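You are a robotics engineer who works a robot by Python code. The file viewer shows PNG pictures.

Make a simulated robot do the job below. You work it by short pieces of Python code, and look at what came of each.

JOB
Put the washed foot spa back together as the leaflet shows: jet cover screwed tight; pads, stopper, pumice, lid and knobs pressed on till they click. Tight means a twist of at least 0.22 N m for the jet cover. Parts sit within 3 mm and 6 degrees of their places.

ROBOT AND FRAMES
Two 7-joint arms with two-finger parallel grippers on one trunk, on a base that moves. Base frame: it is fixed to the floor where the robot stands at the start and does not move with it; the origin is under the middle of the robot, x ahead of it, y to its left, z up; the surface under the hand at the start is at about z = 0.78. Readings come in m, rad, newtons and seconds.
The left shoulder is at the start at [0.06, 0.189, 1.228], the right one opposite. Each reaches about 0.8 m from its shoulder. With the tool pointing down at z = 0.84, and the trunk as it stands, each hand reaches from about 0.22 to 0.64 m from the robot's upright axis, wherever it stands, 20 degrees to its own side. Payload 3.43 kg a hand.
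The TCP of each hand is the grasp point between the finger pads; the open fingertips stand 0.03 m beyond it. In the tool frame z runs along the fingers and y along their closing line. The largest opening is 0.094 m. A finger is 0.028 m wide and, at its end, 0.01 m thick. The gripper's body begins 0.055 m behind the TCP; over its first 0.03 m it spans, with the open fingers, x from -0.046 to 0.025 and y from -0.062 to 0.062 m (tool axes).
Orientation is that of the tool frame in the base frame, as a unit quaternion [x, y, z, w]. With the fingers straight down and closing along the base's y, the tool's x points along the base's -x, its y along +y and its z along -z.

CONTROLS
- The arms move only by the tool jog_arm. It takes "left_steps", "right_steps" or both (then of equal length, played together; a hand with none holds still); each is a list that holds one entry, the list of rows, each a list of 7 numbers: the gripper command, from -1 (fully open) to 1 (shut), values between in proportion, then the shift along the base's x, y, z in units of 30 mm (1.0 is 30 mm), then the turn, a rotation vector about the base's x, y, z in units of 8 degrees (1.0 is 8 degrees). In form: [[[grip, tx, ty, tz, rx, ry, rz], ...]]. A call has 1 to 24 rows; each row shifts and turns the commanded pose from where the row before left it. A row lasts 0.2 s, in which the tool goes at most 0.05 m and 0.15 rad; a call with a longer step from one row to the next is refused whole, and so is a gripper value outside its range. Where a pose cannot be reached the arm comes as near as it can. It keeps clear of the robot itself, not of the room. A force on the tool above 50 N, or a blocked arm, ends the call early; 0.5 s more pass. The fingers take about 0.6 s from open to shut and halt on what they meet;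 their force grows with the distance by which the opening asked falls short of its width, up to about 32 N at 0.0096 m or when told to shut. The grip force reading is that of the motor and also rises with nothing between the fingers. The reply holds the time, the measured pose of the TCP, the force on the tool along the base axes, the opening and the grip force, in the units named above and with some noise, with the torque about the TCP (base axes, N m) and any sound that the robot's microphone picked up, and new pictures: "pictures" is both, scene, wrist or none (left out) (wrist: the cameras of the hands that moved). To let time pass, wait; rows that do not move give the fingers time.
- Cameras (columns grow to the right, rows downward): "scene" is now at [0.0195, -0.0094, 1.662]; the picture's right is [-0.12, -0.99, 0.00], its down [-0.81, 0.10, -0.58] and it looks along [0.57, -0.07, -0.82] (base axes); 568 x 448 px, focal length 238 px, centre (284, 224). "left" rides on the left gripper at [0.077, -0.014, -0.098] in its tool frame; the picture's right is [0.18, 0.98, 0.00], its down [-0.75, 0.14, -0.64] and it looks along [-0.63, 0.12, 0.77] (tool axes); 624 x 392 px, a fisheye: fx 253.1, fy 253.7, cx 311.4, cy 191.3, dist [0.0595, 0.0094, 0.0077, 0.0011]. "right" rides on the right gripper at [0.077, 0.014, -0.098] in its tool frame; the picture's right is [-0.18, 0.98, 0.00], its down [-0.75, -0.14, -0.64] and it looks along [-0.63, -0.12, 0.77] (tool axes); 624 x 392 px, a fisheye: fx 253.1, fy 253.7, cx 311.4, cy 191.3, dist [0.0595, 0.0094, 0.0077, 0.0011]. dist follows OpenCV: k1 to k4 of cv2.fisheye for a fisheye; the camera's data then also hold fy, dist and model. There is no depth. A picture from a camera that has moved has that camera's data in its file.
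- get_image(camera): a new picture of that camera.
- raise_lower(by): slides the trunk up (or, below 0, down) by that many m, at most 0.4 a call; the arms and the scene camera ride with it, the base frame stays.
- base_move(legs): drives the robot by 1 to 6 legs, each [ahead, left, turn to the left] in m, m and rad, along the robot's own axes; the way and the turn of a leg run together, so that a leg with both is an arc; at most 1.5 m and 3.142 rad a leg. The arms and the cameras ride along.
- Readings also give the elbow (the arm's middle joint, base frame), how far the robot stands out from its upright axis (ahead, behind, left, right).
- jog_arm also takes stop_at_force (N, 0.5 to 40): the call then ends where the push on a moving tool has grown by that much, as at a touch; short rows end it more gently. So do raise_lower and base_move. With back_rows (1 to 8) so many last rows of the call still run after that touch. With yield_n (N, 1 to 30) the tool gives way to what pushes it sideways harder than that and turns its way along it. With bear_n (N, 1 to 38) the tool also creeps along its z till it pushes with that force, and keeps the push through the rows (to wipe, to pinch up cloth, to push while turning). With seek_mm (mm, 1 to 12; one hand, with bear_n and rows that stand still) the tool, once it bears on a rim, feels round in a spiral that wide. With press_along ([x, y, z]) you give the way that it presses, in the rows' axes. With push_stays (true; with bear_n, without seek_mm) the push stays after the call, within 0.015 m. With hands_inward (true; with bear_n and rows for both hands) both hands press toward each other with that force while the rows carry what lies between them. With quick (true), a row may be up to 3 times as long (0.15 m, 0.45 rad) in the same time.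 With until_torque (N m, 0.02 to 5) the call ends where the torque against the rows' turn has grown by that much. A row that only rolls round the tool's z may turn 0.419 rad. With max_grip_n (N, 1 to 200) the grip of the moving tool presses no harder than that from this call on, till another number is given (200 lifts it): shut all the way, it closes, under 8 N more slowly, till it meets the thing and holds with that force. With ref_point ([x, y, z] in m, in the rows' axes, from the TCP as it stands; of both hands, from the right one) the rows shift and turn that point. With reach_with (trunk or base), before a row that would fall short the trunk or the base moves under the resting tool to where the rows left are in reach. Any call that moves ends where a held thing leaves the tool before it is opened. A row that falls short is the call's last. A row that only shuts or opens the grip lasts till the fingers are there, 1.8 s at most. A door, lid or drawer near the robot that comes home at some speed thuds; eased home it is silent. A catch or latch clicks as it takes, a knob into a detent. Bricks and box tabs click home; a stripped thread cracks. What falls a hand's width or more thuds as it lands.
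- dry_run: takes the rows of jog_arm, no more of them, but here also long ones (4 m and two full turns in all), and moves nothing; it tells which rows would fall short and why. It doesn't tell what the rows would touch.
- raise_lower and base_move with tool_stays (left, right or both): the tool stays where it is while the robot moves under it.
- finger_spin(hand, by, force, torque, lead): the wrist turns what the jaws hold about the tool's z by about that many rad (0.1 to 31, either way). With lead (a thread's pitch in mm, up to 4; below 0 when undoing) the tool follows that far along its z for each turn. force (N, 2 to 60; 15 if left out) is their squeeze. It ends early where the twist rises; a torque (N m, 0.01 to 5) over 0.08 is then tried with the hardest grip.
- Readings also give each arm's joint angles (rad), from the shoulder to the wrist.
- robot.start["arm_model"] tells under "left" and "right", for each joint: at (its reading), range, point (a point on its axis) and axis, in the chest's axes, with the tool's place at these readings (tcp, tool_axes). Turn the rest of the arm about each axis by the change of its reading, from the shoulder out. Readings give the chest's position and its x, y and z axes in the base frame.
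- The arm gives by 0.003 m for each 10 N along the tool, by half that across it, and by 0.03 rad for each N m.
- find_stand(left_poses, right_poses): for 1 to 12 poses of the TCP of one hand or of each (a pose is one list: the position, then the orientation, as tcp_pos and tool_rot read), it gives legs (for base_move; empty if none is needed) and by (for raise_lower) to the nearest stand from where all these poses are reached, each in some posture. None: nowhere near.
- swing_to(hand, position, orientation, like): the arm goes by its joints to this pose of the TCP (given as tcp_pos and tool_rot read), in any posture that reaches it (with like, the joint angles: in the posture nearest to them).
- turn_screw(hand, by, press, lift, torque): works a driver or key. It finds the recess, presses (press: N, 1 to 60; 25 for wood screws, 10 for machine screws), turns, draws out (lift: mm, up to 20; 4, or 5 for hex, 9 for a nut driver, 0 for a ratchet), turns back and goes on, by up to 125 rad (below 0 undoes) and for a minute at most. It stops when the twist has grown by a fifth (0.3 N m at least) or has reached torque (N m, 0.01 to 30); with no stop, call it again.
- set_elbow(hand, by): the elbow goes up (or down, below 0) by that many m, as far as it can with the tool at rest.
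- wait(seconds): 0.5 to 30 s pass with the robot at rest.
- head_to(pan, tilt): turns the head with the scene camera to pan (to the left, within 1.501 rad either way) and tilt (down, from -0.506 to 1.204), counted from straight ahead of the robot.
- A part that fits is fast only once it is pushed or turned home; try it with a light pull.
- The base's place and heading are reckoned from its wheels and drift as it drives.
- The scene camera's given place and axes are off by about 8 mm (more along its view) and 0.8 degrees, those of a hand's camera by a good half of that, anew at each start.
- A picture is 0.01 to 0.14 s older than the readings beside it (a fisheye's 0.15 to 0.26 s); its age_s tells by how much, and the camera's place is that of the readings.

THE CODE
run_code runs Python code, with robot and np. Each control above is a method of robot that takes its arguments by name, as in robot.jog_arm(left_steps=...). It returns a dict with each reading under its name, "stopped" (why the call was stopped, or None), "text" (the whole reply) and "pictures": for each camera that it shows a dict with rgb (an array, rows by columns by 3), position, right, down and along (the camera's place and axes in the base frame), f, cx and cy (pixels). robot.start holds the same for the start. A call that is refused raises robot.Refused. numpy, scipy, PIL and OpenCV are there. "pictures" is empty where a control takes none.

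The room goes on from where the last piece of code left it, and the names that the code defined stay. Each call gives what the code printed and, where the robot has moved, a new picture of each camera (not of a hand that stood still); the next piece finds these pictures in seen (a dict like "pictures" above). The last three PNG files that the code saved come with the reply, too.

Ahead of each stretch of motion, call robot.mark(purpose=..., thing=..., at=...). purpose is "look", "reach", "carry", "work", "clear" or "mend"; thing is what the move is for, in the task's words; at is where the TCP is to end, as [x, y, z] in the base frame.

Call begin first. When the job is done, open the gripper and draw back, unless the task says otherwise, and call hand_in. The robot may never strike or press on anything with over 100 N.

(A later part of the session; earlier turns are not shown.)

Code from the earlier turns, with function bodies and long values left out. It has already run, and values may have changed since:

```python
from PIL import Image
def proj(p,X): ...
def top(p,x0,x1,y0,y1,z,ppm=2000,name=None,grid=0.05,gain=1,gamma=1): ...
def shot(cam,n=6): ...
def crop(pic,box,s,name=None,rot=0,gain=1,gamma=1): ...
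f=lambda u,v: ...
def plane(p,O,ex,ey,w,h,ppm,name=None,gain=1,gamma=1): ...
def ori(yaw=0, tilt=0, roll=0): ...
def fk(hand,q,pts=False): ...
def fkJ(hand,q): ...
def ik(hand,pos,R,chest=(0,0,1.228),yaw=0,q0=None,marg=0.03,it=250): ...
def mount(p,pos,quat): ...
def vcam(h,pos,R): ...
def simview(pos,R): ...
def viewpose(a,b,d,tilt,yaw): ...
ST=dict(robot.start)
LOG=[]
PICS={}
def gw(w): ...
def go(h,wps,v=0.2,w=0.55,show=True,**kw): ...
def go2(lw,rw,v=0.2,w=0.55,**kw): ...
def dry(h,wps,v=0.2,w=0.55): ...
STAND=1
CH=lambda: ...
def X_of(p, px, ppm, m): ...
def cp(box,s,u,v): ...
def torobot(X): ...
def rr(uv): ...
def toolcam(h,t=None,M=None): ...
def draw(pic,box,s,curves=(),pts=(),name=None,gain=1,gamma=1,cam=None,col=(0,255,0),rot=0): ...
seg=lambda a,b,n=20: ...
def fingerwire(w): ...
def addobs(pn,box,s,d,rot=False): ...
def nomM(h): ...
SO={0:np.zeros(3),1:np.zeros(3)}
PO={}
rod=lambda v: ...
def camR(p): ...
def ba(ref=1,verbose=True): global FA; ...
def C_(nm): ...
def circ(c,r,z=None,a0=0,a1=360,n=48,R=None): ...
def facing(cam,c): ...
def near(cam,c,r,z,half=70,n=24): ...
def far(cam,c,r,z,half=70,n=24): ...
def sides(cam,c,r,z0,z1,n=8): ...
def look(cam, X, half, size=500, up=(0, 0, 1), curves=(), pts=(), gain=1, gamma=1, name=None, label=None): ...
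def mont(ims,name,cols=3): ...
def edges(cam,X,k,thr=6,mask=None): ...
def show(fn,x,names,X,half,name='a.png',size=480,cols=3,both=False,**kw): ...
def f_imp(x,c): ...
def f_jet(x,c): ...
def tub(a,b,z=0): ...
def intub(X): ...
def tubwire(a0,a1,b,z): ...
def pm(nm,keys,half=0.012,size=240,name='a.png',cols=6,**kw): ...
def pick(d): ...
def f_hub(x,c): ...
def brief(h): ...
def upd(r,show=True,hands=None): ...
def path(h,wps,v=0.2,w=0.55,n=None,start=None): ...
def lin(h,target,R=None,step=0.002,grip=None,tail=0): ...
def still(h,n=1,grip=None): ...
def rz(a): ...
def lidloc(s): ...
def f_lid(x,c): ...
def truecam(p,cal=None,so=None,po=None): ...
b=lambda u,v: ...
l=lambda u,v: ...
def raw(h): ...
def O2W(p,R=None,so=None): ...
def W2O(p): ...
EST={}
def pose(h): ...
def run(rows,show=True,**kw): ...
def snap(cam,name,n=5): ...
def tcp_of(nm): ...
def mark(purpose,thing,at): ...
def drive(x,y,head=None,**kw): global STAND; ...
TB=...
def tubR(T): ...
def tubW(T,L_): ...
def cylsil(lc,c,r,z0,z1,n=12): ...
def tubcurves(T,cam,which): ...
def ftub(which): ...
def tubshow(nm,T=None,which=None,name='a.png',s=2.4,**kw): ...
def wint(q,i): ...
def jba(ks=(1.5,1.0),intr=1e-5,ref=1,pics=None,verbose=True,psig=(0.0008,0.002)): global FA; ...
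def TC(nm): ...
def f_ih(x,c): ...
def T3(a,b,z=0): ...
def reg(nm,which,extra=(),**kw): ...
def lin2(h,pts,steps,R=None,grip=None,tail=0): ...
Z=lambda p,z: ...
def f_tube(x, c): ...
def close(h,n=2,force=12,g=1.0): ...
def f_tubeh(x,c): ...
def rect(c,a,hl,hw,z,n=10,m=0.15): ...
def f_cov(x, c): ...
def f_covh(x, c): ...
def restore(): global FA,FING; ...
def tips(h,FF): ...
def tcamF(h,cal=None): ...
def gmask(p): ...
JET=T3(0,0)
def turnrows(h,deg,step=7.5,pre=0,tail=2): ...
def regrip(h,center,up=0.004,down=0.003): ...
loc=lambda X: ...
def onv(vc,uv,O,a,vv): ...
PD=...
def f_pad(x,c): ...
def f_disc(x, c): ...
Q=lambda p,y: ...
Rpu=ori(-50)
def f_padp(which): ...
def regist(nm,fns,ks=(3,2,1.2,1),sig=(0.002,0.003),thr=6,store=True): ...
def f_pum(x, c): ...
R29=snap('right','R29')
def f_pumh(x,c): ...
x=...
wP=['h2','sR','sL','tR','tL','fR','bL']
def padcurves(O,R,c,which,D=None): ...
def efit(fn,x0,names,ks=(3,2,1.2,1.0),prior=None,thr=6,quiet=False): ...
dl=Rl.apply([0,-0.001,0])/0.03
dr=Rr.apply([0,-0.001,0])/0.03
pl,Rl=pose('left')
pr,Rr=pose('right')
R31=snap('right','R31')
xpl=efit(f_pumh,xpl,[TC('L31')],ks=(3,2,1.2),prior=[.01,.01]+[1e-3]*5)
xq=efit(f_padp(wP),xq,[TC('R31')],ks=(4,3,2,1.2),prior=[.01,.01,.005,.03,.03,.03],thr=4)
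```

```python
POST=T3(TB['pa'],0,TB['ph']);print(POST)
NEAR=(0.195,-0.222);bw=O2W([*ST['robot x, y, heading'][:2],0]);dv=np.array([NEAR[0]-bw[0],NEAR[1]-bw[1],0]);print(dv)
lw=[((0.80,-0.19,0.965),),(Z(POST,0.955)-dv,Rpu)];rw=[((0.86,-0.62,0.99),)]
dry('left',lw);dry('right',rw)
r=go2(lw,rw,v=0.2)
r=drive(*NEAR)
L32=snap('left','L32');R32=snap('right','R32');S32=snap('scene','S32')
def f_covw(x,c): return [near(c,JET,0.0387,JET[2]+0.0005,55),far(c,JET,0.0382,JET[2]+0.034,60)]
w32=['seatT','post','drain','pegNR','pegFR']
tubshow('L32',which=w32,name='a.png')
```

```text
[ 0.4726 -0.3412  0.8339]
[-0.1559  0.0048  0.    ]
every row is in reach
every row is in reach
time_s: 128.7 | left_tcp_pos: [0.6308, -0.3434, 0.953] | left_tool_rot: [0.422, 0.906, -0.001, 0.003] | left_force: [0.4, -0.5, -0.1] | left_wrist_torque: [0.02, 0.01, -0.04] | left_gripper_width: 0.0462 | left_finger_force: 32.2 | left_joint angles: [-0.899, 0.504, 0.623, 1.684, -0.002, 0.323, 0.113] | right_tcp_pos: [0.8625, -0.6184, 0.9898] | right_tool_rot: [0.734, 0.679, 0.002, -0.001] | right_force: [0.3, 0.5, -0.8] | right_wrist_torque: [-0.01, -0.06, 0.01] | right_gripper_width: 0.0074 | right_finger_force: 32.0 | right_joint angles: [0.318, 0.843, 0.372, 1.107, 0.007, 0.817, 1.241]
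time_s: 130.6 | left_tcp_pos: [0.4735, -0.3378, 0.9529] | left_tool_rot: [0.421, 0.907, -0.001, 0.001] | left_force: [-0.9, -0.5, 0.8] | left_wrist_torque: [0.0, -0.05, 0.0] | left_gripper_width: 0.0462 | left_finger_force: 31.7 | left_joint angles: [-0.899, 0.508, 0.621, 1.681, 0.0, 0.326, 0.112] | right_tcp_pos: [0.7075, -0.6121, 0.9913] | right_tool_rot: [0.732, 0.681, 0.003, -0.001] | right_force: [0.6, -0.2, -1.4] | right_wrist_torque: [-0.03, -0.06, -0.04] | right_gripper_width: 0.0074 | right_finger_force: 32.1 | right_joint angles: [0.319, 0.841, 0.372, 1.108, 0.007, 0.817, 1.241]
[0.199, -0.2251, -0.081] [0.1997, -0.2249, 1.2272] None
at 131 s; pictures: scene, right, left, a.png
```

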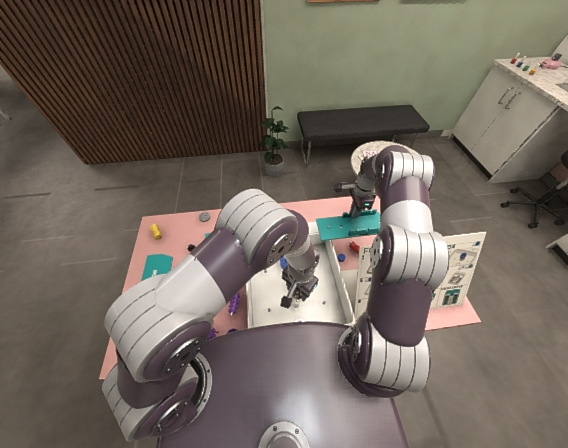

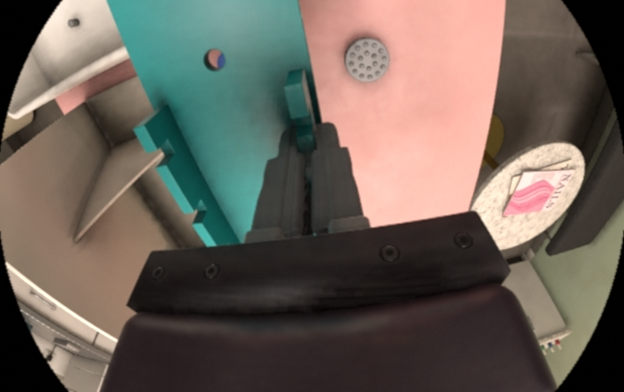

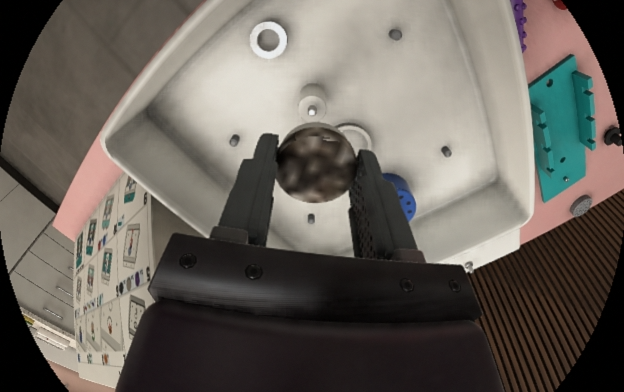

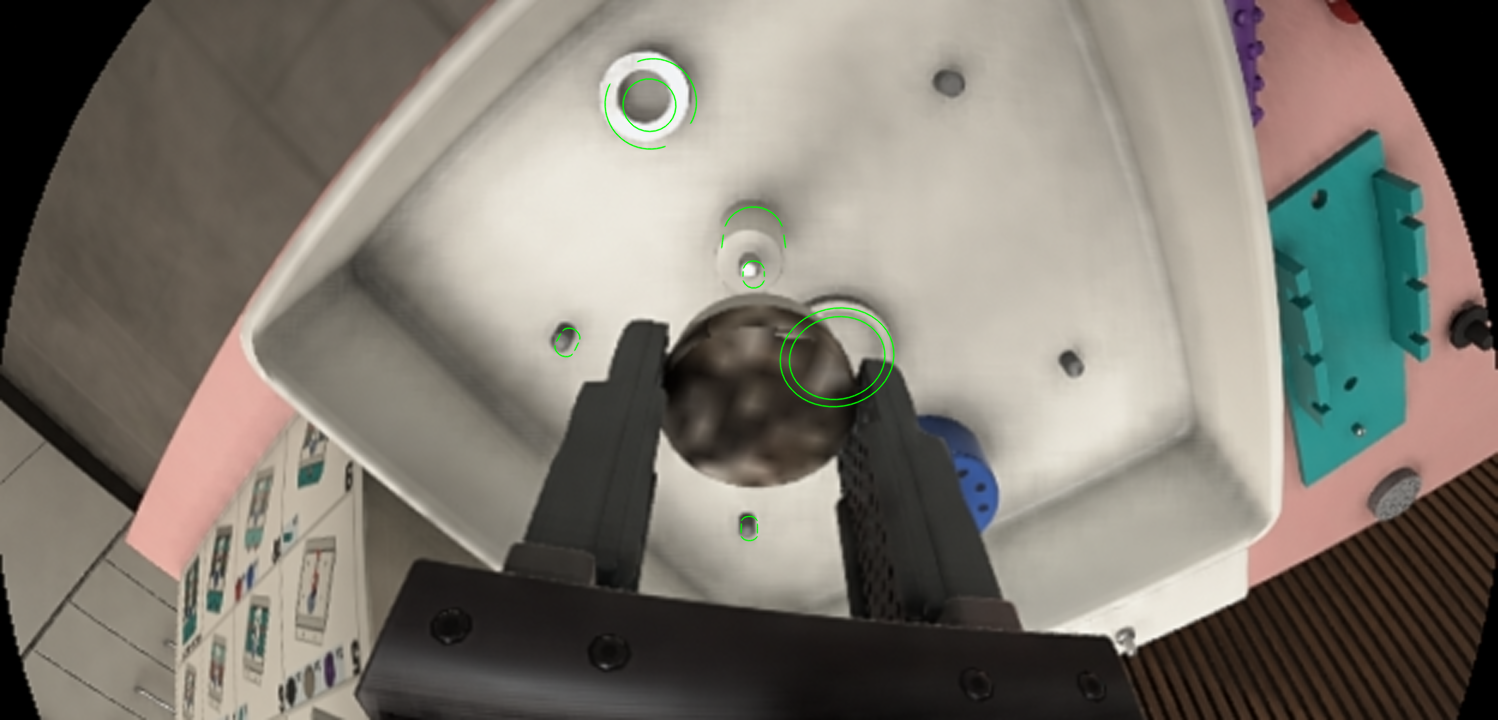

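```python
def restand(items,ks=(6,4,3,2,1.2,1)):
    so0=SO[STAND].copy();x=np.r_[so0,np.zeros(6*len(items))];sg=np.r_[0.01,0.01,0.01,np.tile(np.r_[[0.0007]*3,[0.002]*3],len(items))];x0=x.copy()
    for k in ks:
        M=[]
        for j,(nm,fns) in enumerate(items):
            c=truecam(PICS[nm],so=x[:3],po=x[3+6*j:9+6*j]);c['name']=nm;Xs=[X for f,a in fns for X in f(a,c)];es=[edges(c,X,k,4,gmask(PICS[nm])) for X in Xs]
            M.append([np.concatenate(Xs)]+[np.concatenate([e_[i] for e_ in es]) for i in range(3)])
        res=lambda x:np.concatenate([((proj(truecam(PICS[nm],so=x[:3],po=x[3+6*j:9+6*j]),M[j][0])-M[j][1])*M[j][2]).sum(1)[M[j][3]] for j,(nm,_) in enumerate(items)]+[0.7*(x-x0)/sg])
        for it in range(6):
            r=res(x);J=np.array([(res(x+1e-6*e_)-r)/1e-6 for e_ in np.eye(len(x))]).T;w=1/(1+(r/(0.35*max(1,k/1.2)*(3 if it==0 else 1)))**2);w[-len(x):]=1
            x=x-np.linalg.solve(J.T@(J*w[:,None]),J.T@(w*r))
    SO[STAND]=x[:3].copy()
    for j,(nm,_) in enumerate(items): PO[nm]=x[3+6*j:9+6*j].copy()
    EST.clear()
    for nm,_ in items:
        if PICS[nm]['cam']!='scene': EST[PICS[nm]['cam']]=tcp_of(nm)
    r=res(x)[:-len(x)];print('stand',STAND,(x[:3]*1000).round(1),'po',(x[3:]*1000).round(1),'n',len(r),'mad',np.median(np.abs(r)).round(2))
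w32=['post','drain','pegNR','pegFR','pegNL','pegFL']
restand([('L32',[(ftub(w32),TB)])]);tubshow('L32',which=w32,name='a.png')
xpl=efit(f_pumh,xpl,[TC('L32')],ks=(2,1.2),prior=[.01,.01]+[1e-3]*5)
hoff=np.array([-xpl[0],xpl[1],-xpl[2]]);tgt=POST-Rpu.apply(hoff);print(tgt)
r=go('left',[(tgt+[0,0,0.03],Rpu),(tgt+[0,0,0.0125],Rpu,None,0.05)],v=0.12)
L33=snap('left','L33');w33=['drain','pegNR','pegFR','pegNL','pegFL']
p,R=reg('L33',w33);print('bore - post mm',((p+R.apply(hoff)-POST)*1000).round(2));tubshow('L33',which=w33+['post'],name='b.png')
```

```text
stand 3 [ 0.6 -2.8 -5.1] po [ 0.  -0.  -0.4  1.   0.4 -0.1] n 222 mad 0.12
fit [-0.0007  0.001  -0.0409 -0.0306 -0.0209  0.0219  0.0237] n 60 of 72 mad px 0.12
[ 0.4723 -0.3423  0.8748]
time_s: 132.8 | left_tcp_pos: [0.4754, -0.3401, 0.8861] | left_tool_rot: [0.421, 0.907, -0.002, 0.0] | left_force: [-0.1, 0.3, 0.0] | left_wrist_torque: [0.0, -0.01, -0.01] | left_gripper_width: 0.0462 | left_finger_force: 31.7 | left_joint angles: [-0.902, 0.696, 0.665, 1.559, 0.002, 0.218, 0.112]
L33 n 145 / 198 mad 0.18 tcp [ 0.4721 -0.342   0.8874] po mm,mrad [-3.1  0.5  0.5  0.4 -0.8 -0.5]
bore - post mm [-0.26  0.19 12.58]
at 133 s; pictures: scene, left, a.png, b.png
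```

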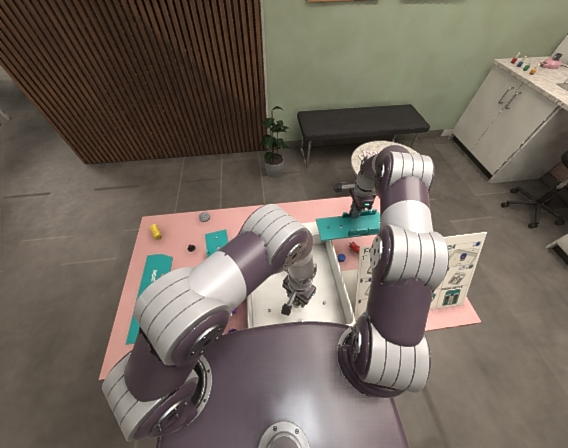

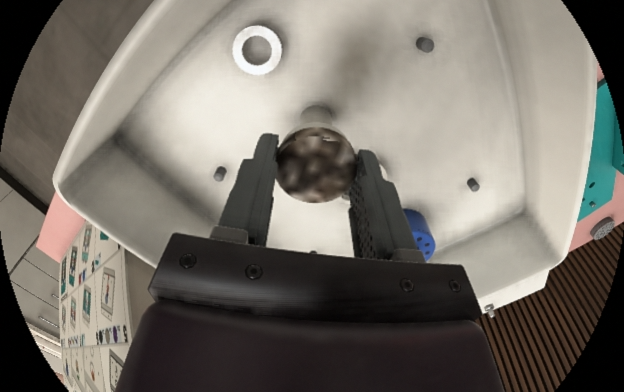

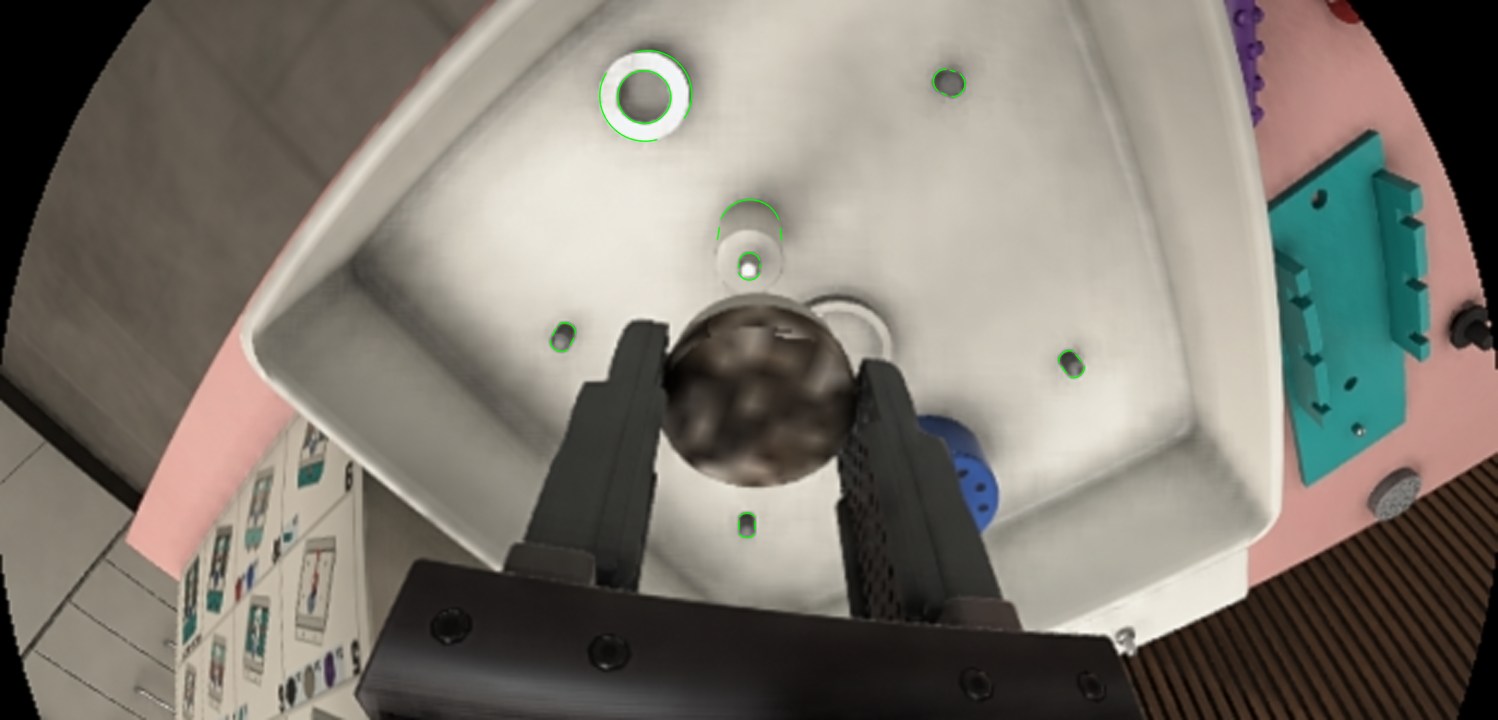

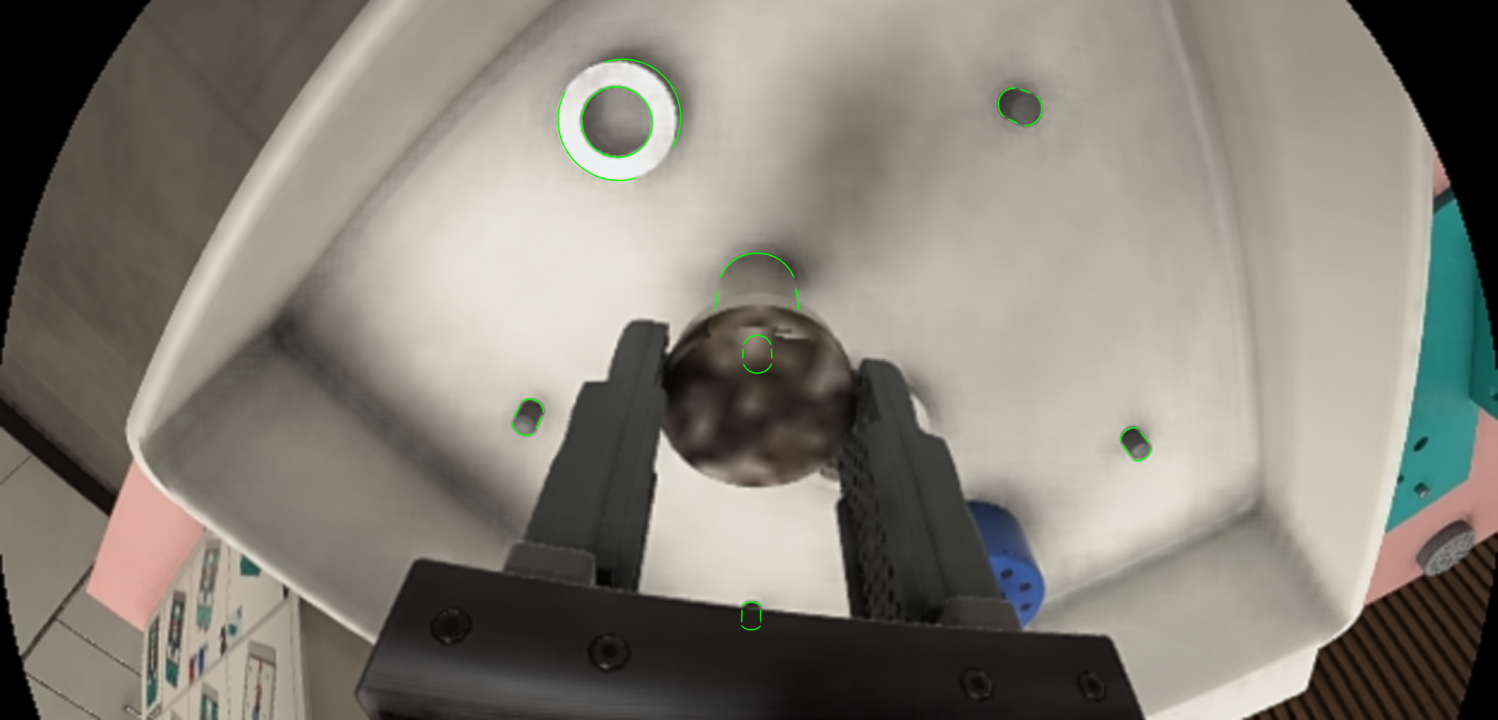

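```python
mark('work','pumice',tgt)
tgt=POST-R.apply(hoff)
r=run({'left':lin2('left',[tgt+[0,0,0.009],tgt+[0,0,-0.001]],[0.002,0.0012],tail=2)},stop_at_force=5)
L34=snap('left','L34');p,R=reg('L34',w33);print('bore - post mm',((p+R.apply(hoff)-POST)*1000).round(2))
```

```text
time_s: 135.8 | left_tcp_pos: [0.4756, -0.3413, 0.8748] | left_tool_rot: [0.42, 0.907, -0.001, 0.0] | left_force: [1.3, -2.9, -3.0] | left_mean force: [2.41, -0.86, 2.69] | left_wrist_torque: [-0.01, -0.03, 0.04] | left_gripper_width: 0.0462 | left_finger_force: 31.7 | left_joint angles: [-0.902, 0.735, 0.668, 1.531, -0.005, 0.202, 0.12] | heard: snap | stopped in row 13 (left hand): the force on the tool changed by as much as was asked; the commanded pose now lies on the row's line, as far along as the tool got
STOPPED stopped in row 13 (left hand): the force on the tool changed by as much as was asked; the commanded pose now lies on the row's line, as far along as the tool got
L34 n 150 / 198 mad 0.19 tcp [ 0.4728 -0.3424  0.8744] po mm,mrad [-2.8  0.9  0.1  0.5 -1.1 -0.5]
bore - post mm [ 0.51 -0.17 -0.42]
at 136 s; pictures: scene, left
```

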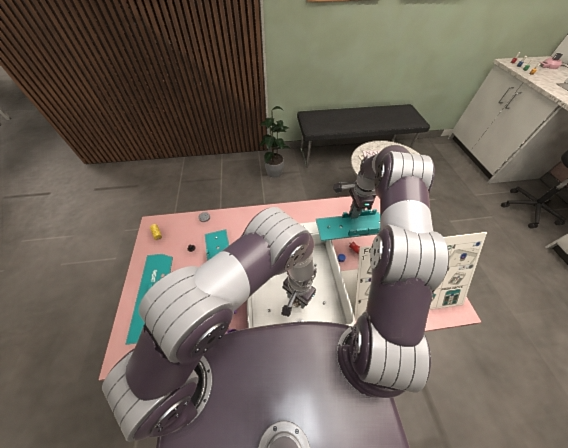

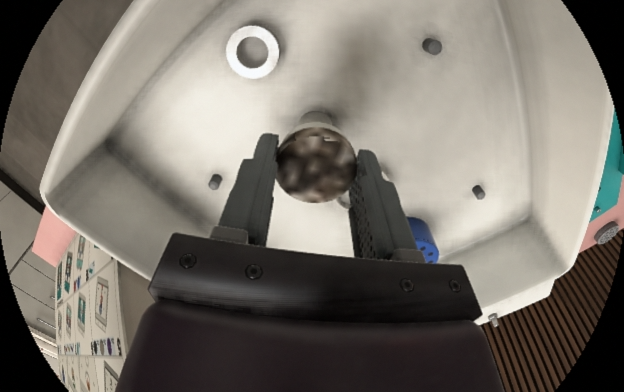

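```python
r=run({'left':still('left',4)})
xcu=efit(f_tube,[0.4115,-0.108,0.7775,0.8135,0.022,0.0185],['L0','L1','L2'],ks=(2,1.5,1.0),prior=[.01,.01,1e-3,3e-3,1e-3,1e-3])
def f_cup(x,c): return [circ(x,x[5],x[3]),far(c,x,x[4],x[3],80),near(c,x,x[4],x[2],55)]
xcu=efit(f_cup,xcu,['L0','L1','L2'],ks=(1.5,1.0),prior=[.01,.01,1e-3,3e-3,1e-3,1e-3])
show(f_cup,xcu,['L0','L1','L2'],Z(xcu,0.795),0.045,'a.png',gain=1.5)
a=top(C_('L2'),0.36,0.72,-0.16,0.14,0.791,2400,None,0.02,gain=1.2);b_=top(C_('L1'),0.36,0.72,-0.16,0.14,0.791,2400,None,0.02,gain=1.2)
Image.fromarray(np.hstack([a,b_])).save('b.png')
```

```text
time_s: 136.7 | left_tcp_pos: [0.4756, -0.3413, 0.8748] | left_tool_rot: [0.42, 0.907, -0.002, 0.0] | left_force: [1.1, -2.8, -3.1] | left_mean force: [1.08, -2.11, -2.39] | left_wrist_torque: [-0.05, -0.02, 0.02] | left_gripper_width: 0.0462 | left_finger_force: 32.1 | left_joint angles: [-0.902, 0.735, 0.668, 1.531, 0.0, 0.202, 0.113]
fit [ 0.4116 -0.1073  0.7771  0.8158  0.0223  0.0182] n 292 of 360 mad px 0.12
fit [ 0.4115 -0.1074  0.7765  0.8161  0.022   0.0181] n 221 of 288 mad px 0.11
at 137 s; pictures: scene, a.png, b.png
```

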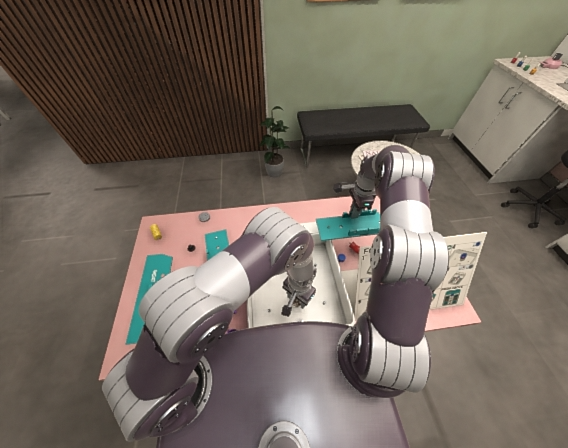

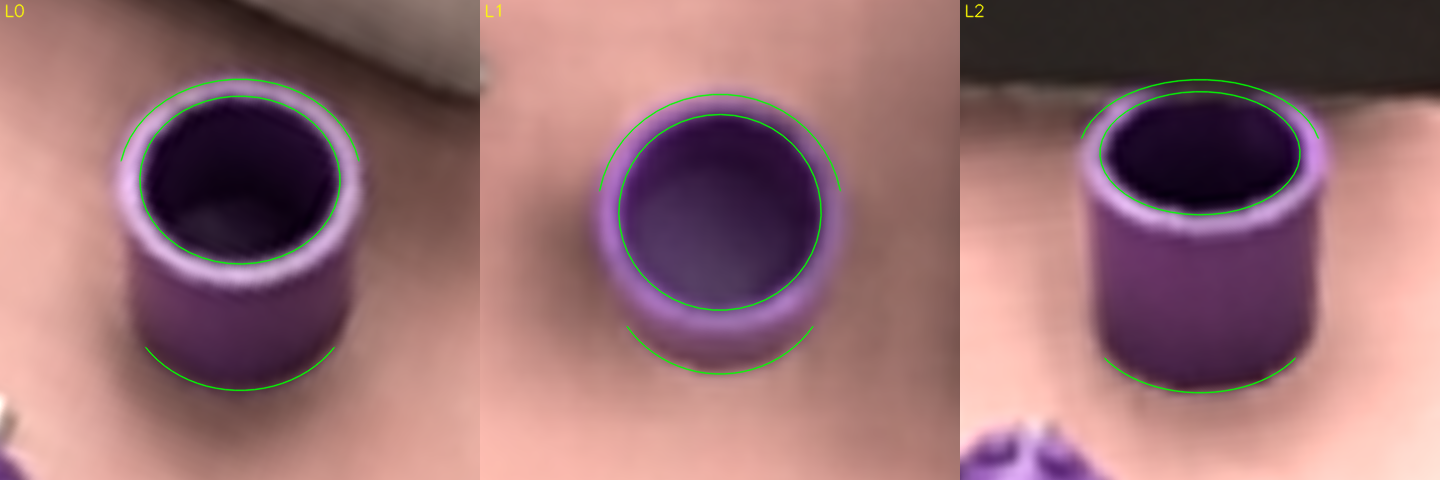

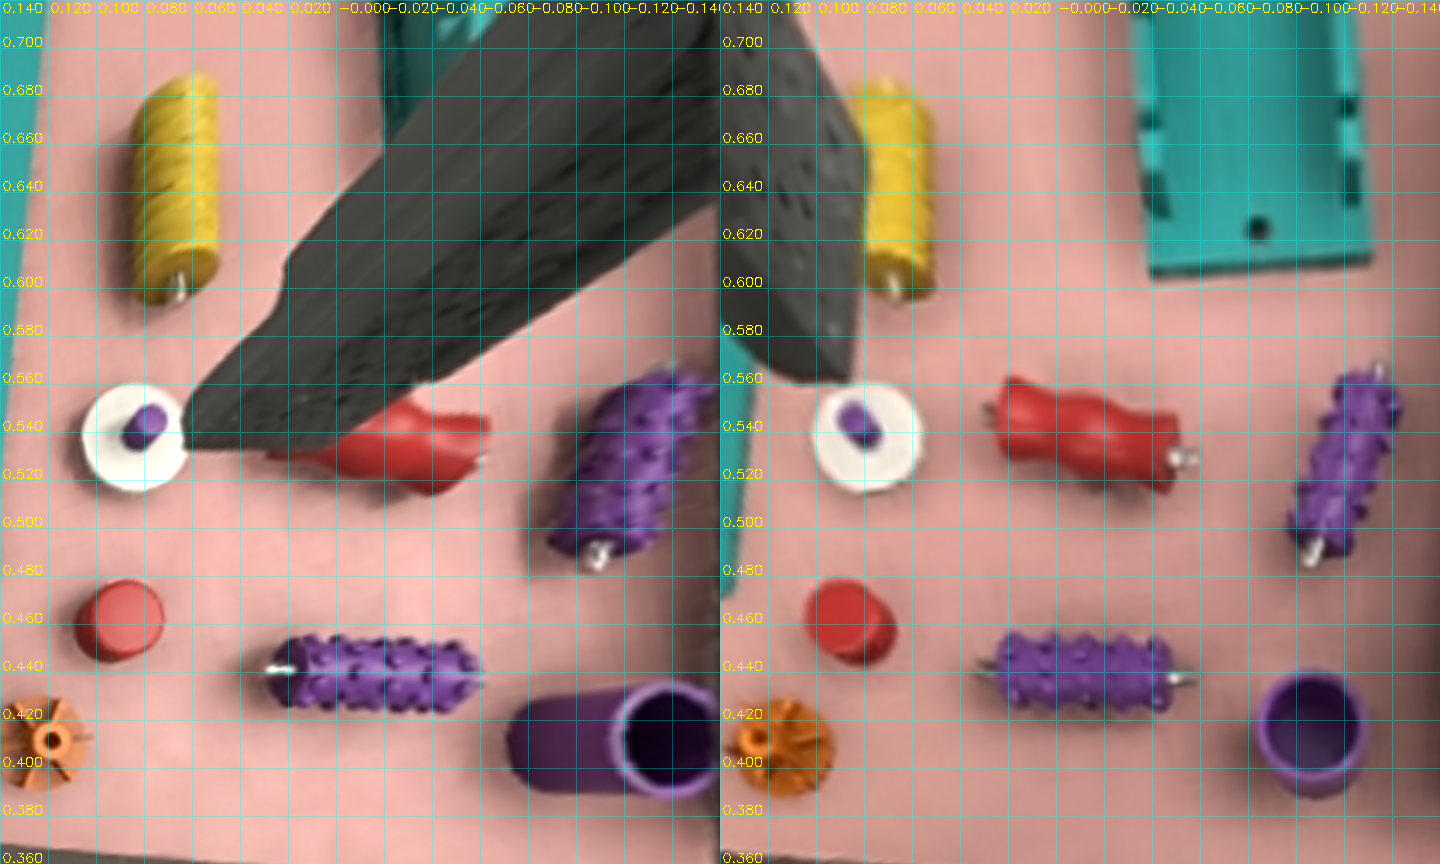

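```python
p,R=pose('left');Rc=ori(-55)
run({'left':still('left',2,gw(0.061))},show=False)
mark('reach','purple cup',Z(xcu,0.831))
tg=Z(xcu,0.831)-Rc.apply([0.002,0.0007,0])
wp=[(Z(p,0.905),None,None,0.12),(Z(p+[-0.008,0.03,0],0.945),),(Z(tg+[0.004,-0.02,0],0.94),Rc),(Z(tg,0.875),Rc,None,0.12)]
dry('left',wp+[(tg,)])
r=go('left',wp,v=0.2)
L35=snap('left','L35');S35=snap('scene','S35')
x=efit(f_cup,xcu,['L35'],ks=(4,2,1.2),prior=[.01,.01,1e-3,1e-3,1e-5,1e-5]);show(f_cup,x,['L35'],Z(xcu,0.795),0.045,'a.png',gain=1.5,both=True);print(pose('left')[0])
```

```text
left hand would fall short: row 6, 7, 8, 9, 10, 11, 12, 13, 14 (row 6: the arm would meet the robot's body; short by 0.026 m and 0.017 rad; another posture of the arm reaches the last pose; with reach_with the robot looks for a place from which the rows are in reach)
time_s: 139.2 | left_tcp_pos: [0.4514, -0.2587, 0.9427] | left_tool_rot: [0.431, 0.902, -0.001, 0.002] | left_force: [0.5, -0.1, 0.2] | left_wrist_torque: [0.01, -0.02, -0.01] | left_gripper_width: 0.0611 | left_finger_force: 0.1 | left_joint angles: [-0.817, 0.36, 0.761, 1.915, -0.03, 0.099, 0.033] | left hand out of reach, approached as far as the arm can: row 6 (row 6: the arm would meet the robot's body; short by 0.029 m and 0.017 rad)
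fit [ 0.4115 -0.1074  0.7765  0.8161  0.022   0.0181] n 0 of 96 mad px None
[ 0.4517 -0.2608  0.943 ]
at 139 s; pictures: scene, left, a.png
```

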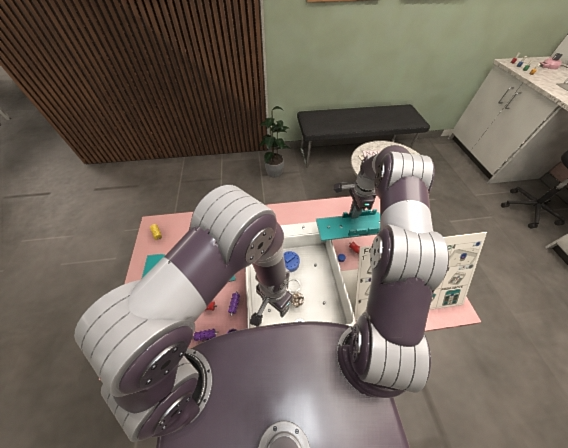

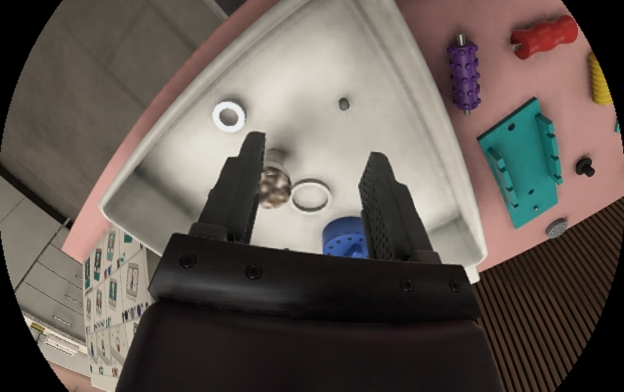

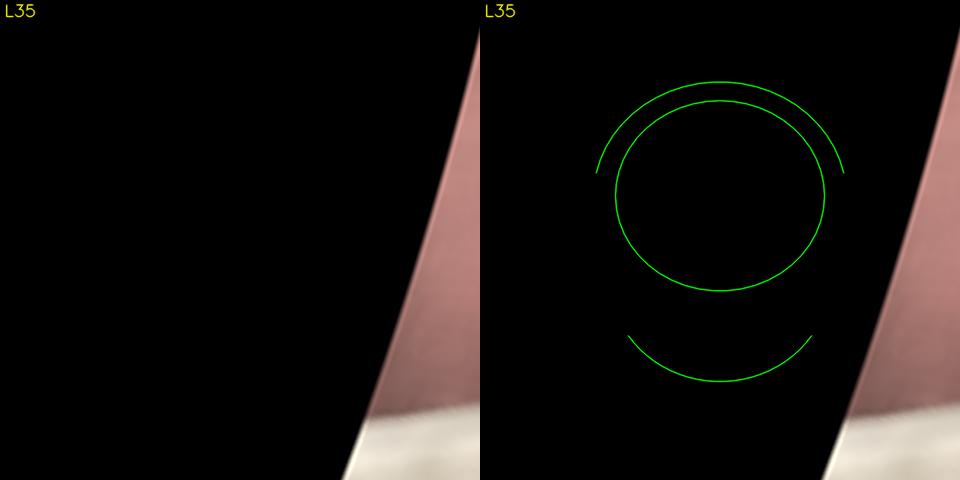

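```python
def dryt(h,wps,v=0.2,w=0.55):
    rows=path(h,wps,v,w)
    if len(rows)>24: rows=path(h,wps,v,w,n=24)
    return robot.dry_run(**{h+'_steps':[rows]})['text']
_go=go
def go(h,wps,v=0.2,w=0.55,show=True,**kw):
    t=dryt(h,wps,v,w)
    if 'every row is in reach' not in t: raise RuntimeError(t)
    return run({h:path(h,wps,v,w)},show,**kw)
def go2(lw,rw,v=0.2,w=0.55,**kw):
    n=max(len(path('left',lw,v,w)),len(path('right',rw,v,w)))
    t=robot.dry_run(left_steps=[path('left',lw,v,w,n=min(n,24))],right_steps=[path('right',rw,v,w,n=min(n,24))])['text']
    if 'every row is in reach' not in t: raise RuntimeError(t)
    return run({'left':path('left',lw,v,w,n=n),'right':path('right',rw,v,w,n=n)},**kw)
for yw in[-75,-90,-110,-130,-150]:
    Rc=ori(yw);tg=Z(xcu,0.831)-Rc.apply([0.002,0.0007,0])
    print(yw,dryt('left',[((0.455,-0.2,0.93),Rc),((0.43,-0.125,0.925),Rc),(Z(tg,0.875),Rc),(tg,)]))
print(LOG[-1]['text'])
```

```text
-75 every row is in reach
-90 every row is in reach
-110 every row is in reach
-130 every row is in reach
-150 every row is in reach
time_s: 139.2
left_tcp_pos: [0.4514, -0.2587, 0.9427]
left_tool_rot: [0.431, 0.902, -0.001, 0.002]
left_force: [0.5, -0.1, 0.2]
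left_wrist_torque: [0.01, -0.02, -0.01]
left_gripper_width: 0.0611
left_finger_force: 0.1
left_joint angles: [-0.817, 0.36, 0.761, 1.915, -0.03, 0.099, 0.033]
left_elbow: [0.408, -0.2074, 1.4147]
left hand out of reach, approached as far as the arm can: row 6 (row 6: the arm would meet the robot's body; short by 0.029 m and 0.017 rad)
right_tcp_pos: [0.7087, -0.6129, 0.9895]
right_tool_rot: [0.732, 0.681, 0.002, -0.001]
right_force: [-0.2, 0.4, -2.0]
right_wrist_torque: [-0.04, -0.04, 0.01]
right_gripper_width: 0.0074
right_finger_force: 31.8
right_joint angles: [0.319, 0.845, 0.372, 1.105, 0.007, 0.819, 1.239]
right_elbow: [0.5032, -0.5242, 1.3565]
left joints allow a turn about the tool's z of: [4.887, 0.0]
trunk travel left (down, up): [-0.8, 0.19]
robot x, y, heading: [0.1991, -0.2251, -0.081]
stands out: [0.589, 0.24, 0.28, 0.394]
chest position: [0.2023, -0.2255, 1.2275]
chest axes: [[0.9968, -0.0805, -0.002], [0.0805, 0.9968, 0.0015], [0.0018, -0.0017, 1.0]]
head pan, tilt: [-0.12, 0.953]
at 139 s; pictures: scene
```

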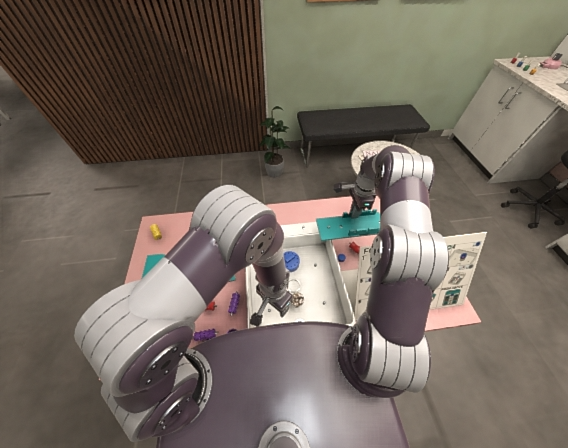

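```python
Rc=ori(-90);tg=Z(xcu,0.831)-Rc.apply([0.002,0.0007,0])
r=go('left',[((0.455,-0.2,0.935),ori(-80)),((0.425,-0.118,0.93),Rc),(Z(tg,0.88),Rc,None,0.1)],v=0.18,w=0.65)
L36=snap('left','L36')
x=efit(f_cup,xcu,['L36'],ks=(5,3,2,1.2),prior=[.01,.01,1e-3,1e-3,1e-5,1e-5]);show(f_cup,x,['L36'],Z(xcu,0.795),0.045,'a.png',gain=1.5,both=True);print(pose('left')[0])
```

```text
time_s: 141.7 | left_tcp_pos: [0.4127, -0.1069, 0.88] | left_tool_rot: [0.706, 0.708, -0.002, 0.0] | left_force: [0.9, 1.2, 0.3] | left_wrist_torque: [-0.01, -0.01, 0.02] | left_gripper_width: 0.0611 | left_finger_force: 0.1 | left_joint angles: [-0.367, 0.361, 1.147, 2.004, -0.007, -0.37, -1.112]
fit [ 0.4146 -0.1088  0.7763  0.8155  0.022   0.0181] n 76 of 96 mad px 0.15
[ 0.4132 -0.1096  0.8794]
at 142 s; pictures: scene, left, a.png
```

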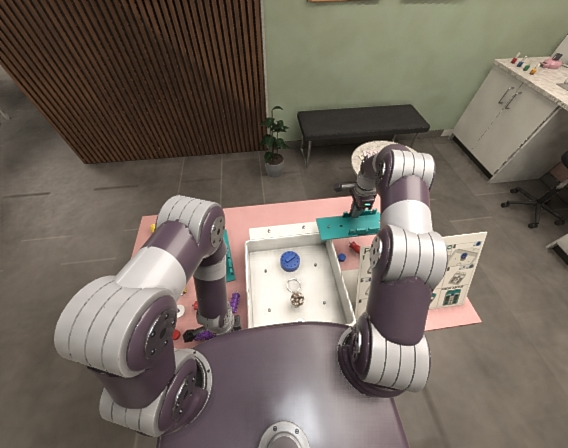

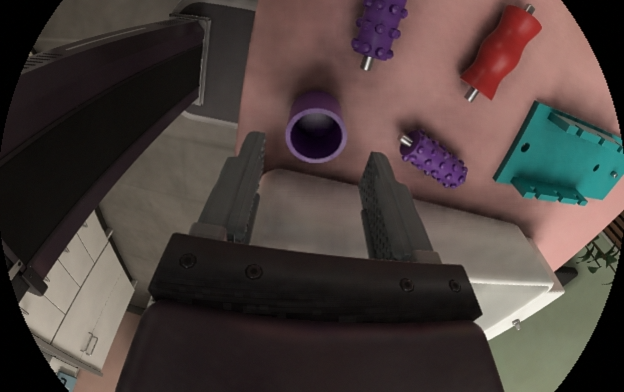

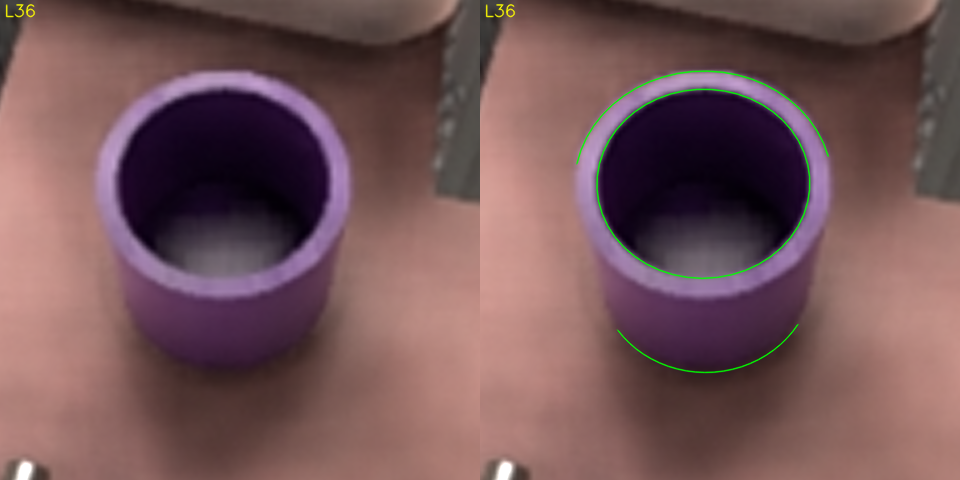

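```python
def shift_stand(d):
    SO[STAND]=SO[STAND]+np.r_[d,0]
    for nm,p in PICS.items():
        if p['stand']==STAND and nm in PO: PO[nm]=PO[nm]-np.r_[d,0,0,0,0]
def reg(nm,which,extra=(),learn=0.3,**kw):
    kw.setdefault('sig',(0.0015,0.002));kw.setdefault('thr',4)
    regist(nm,([(ftub(which),TB)] if which else [])+list(extra),**kw);h=PICS[nm]['cam']
    if learn: shift_stand(learn*PO[nm][:2])
    EST[h]=tcp_of(nm);return EST[h]
d=np.array([-0.0023,0.0007]);shift_stand(d);EST['left']=tcp_of('L36');x[:2]+=d
tg=Z(x,0.831)-Rc.apply([0.002,0.0007,0])
r=go('left',[(tg,Rc)],v=0.07);r=close('left',1,14)
L37=snap('left','L37');p,R=pose('left')
def f_cuph(x,c): return [near(c,x,x[5],x[3],55),far(c,x,x[5],x[3],45),far(c,x,x[4],x[3],45),near(c,x,x[4],x[2],45)]
xt=efit(f_cuph,[-0.002,0.0008,x[2]-p[2],x[3]-p[2],0.022,0.0181],[TC('L37')],ks=(3,2,1.2),prior=[.01,.01,2e-3,2e-3,1e-5,1e-5])
show(f_cuph,xt,[TC('L37')],[0,0,-0.03],0.045,'a.png',gain=1.5,size=600,both=True);print(p)
```

```text
time_s: 143.3 | left_tcp_pos: [0.4122, -0.1086, 0.8313] | left_tool_rot: [0.706, 0.708, -0.002, 0.0] | left_force: [-0.7, -0.2, -0.2] | left_wrist_torque: [0.0, 0.0, -0.01] | left_gripper_width: 0.0611 | left_finger_force: 0.2 | left_joint angles: [-0.38, 0.55, 1.21, 1.81, -0.007, -0.429, -1.1]
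time_s: 144.8 | left_tcp_pos: [0.4113, -0.11, 0.8315] | left_tool_rot: [0.705, 0.709, -0.001, -0.001] | left_force: [-0.7, 0.9, 2.9] | left_mean force: [-0.15, 0.02, 0.69] | left_wrist_torque: [0.03, 0.02, -0.03] | left_gripper_width: 0.0425 | left_finger_force: 11.9 | left_joint angles: [-0.391, 0.548, 1.21, 1.812, 0.002, -0.428, -1.098]
fit [-0.0024  0.0007 -0.0547 -0.0149  0.022   0.0181] n 76 of 96 mad px 0.18
[ 0.4102 -0.1107  0.8315]
at 145 s; pictures: scene, left, a.png
```

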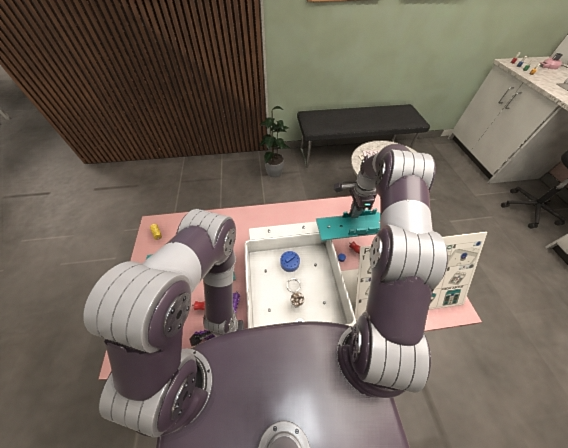

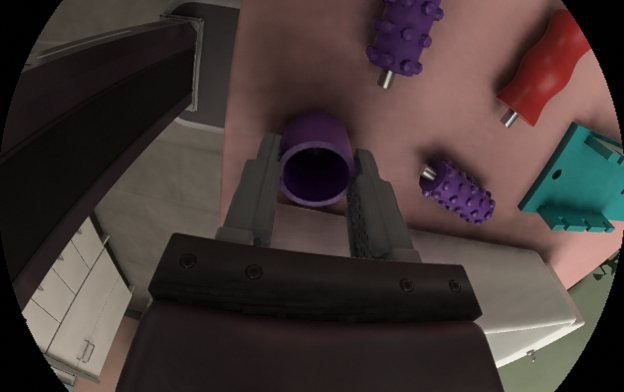

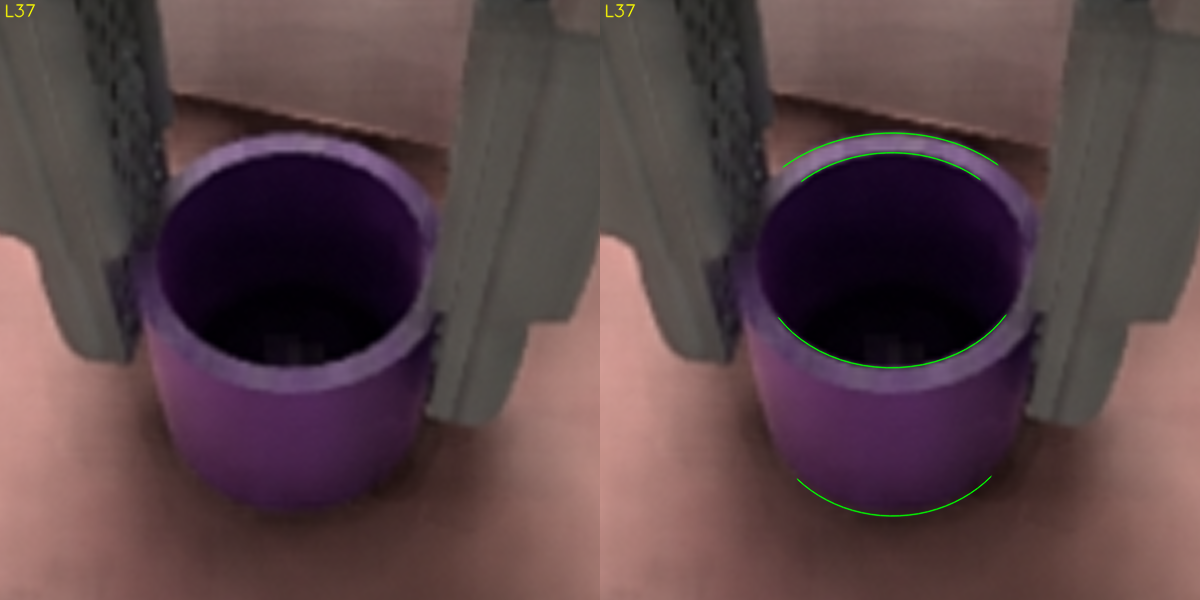

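```python
SEAT=T3(TB['sa'],0,0);hoff=np.array([-xt[0],xt[1],-xt[2]]);Rs=ori(-40);tgt=SEAT-Rs.apply(hoff);mark('carry','purple cup',tgt)
r=go('left',[(Z(p,0.88),None,None,0.14),((0.445,-0.112,0.95),),((0.50,-0.2,0.96),ori(-65)),(Z(tgt+[0,0.012,0],0.945),Rs),(tgt+[0,0,0.04],Rs,None,0.12),(tgt+[0,0,0.013],Rs,None,0.06)],v=0.2,w=0.65)
L38=snap('left','L38');w38=['pegNR','pegFR','pegNL','pegFL']
p,R=reg('L38',w38,ks=(4,3,2,1.2,1))
xt=efit(f_cuph,xt,[TC('L38')],ks=(2,1.2),prior=[.01,.01,1e-3,1e-3,1e-5,1e-5]);hoff=np.array([-xt[0],xt[1],-xt[2]])
print('cup - seat mm',((p+R.apply(hoff)-SEAT)*1000).round(2));tubshow('L38',which=w38+['seatT'],name='a.png')
```

```text
time_s: 148.9 | left_tcp_pos: [0.5466, -0.3468, 0.8632] | left_tool_rot: [0.34, 0.941, 0.003, -0.001] | left_force: [0.5, 0.0, -0.3] | left_wrist_torque: [0.0, 0.03, -0.02] | left_gripper_width: 0.0425 | left_finger_force: 11.8 | left_joint angles: [-0.771, 0.927, 0.485, 1.407, -0.012, 0.328, 0.171]
L38 n 60 / 120 mad 0.09 tcp [ 0.5411 -0.3498  0.8639] po mm,mrad [-2.7 -1.   0.4  0.  -0.1 -1.2]
fit [-0.0026  0.0007 -0.0563 -0.0146  0.022   0.0181] n 86 of 96 mad px 0.28
cup - seat mm [-2.49 -0.12 13.4 ]
at 149 s; pictures: scene, left, a.png
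```

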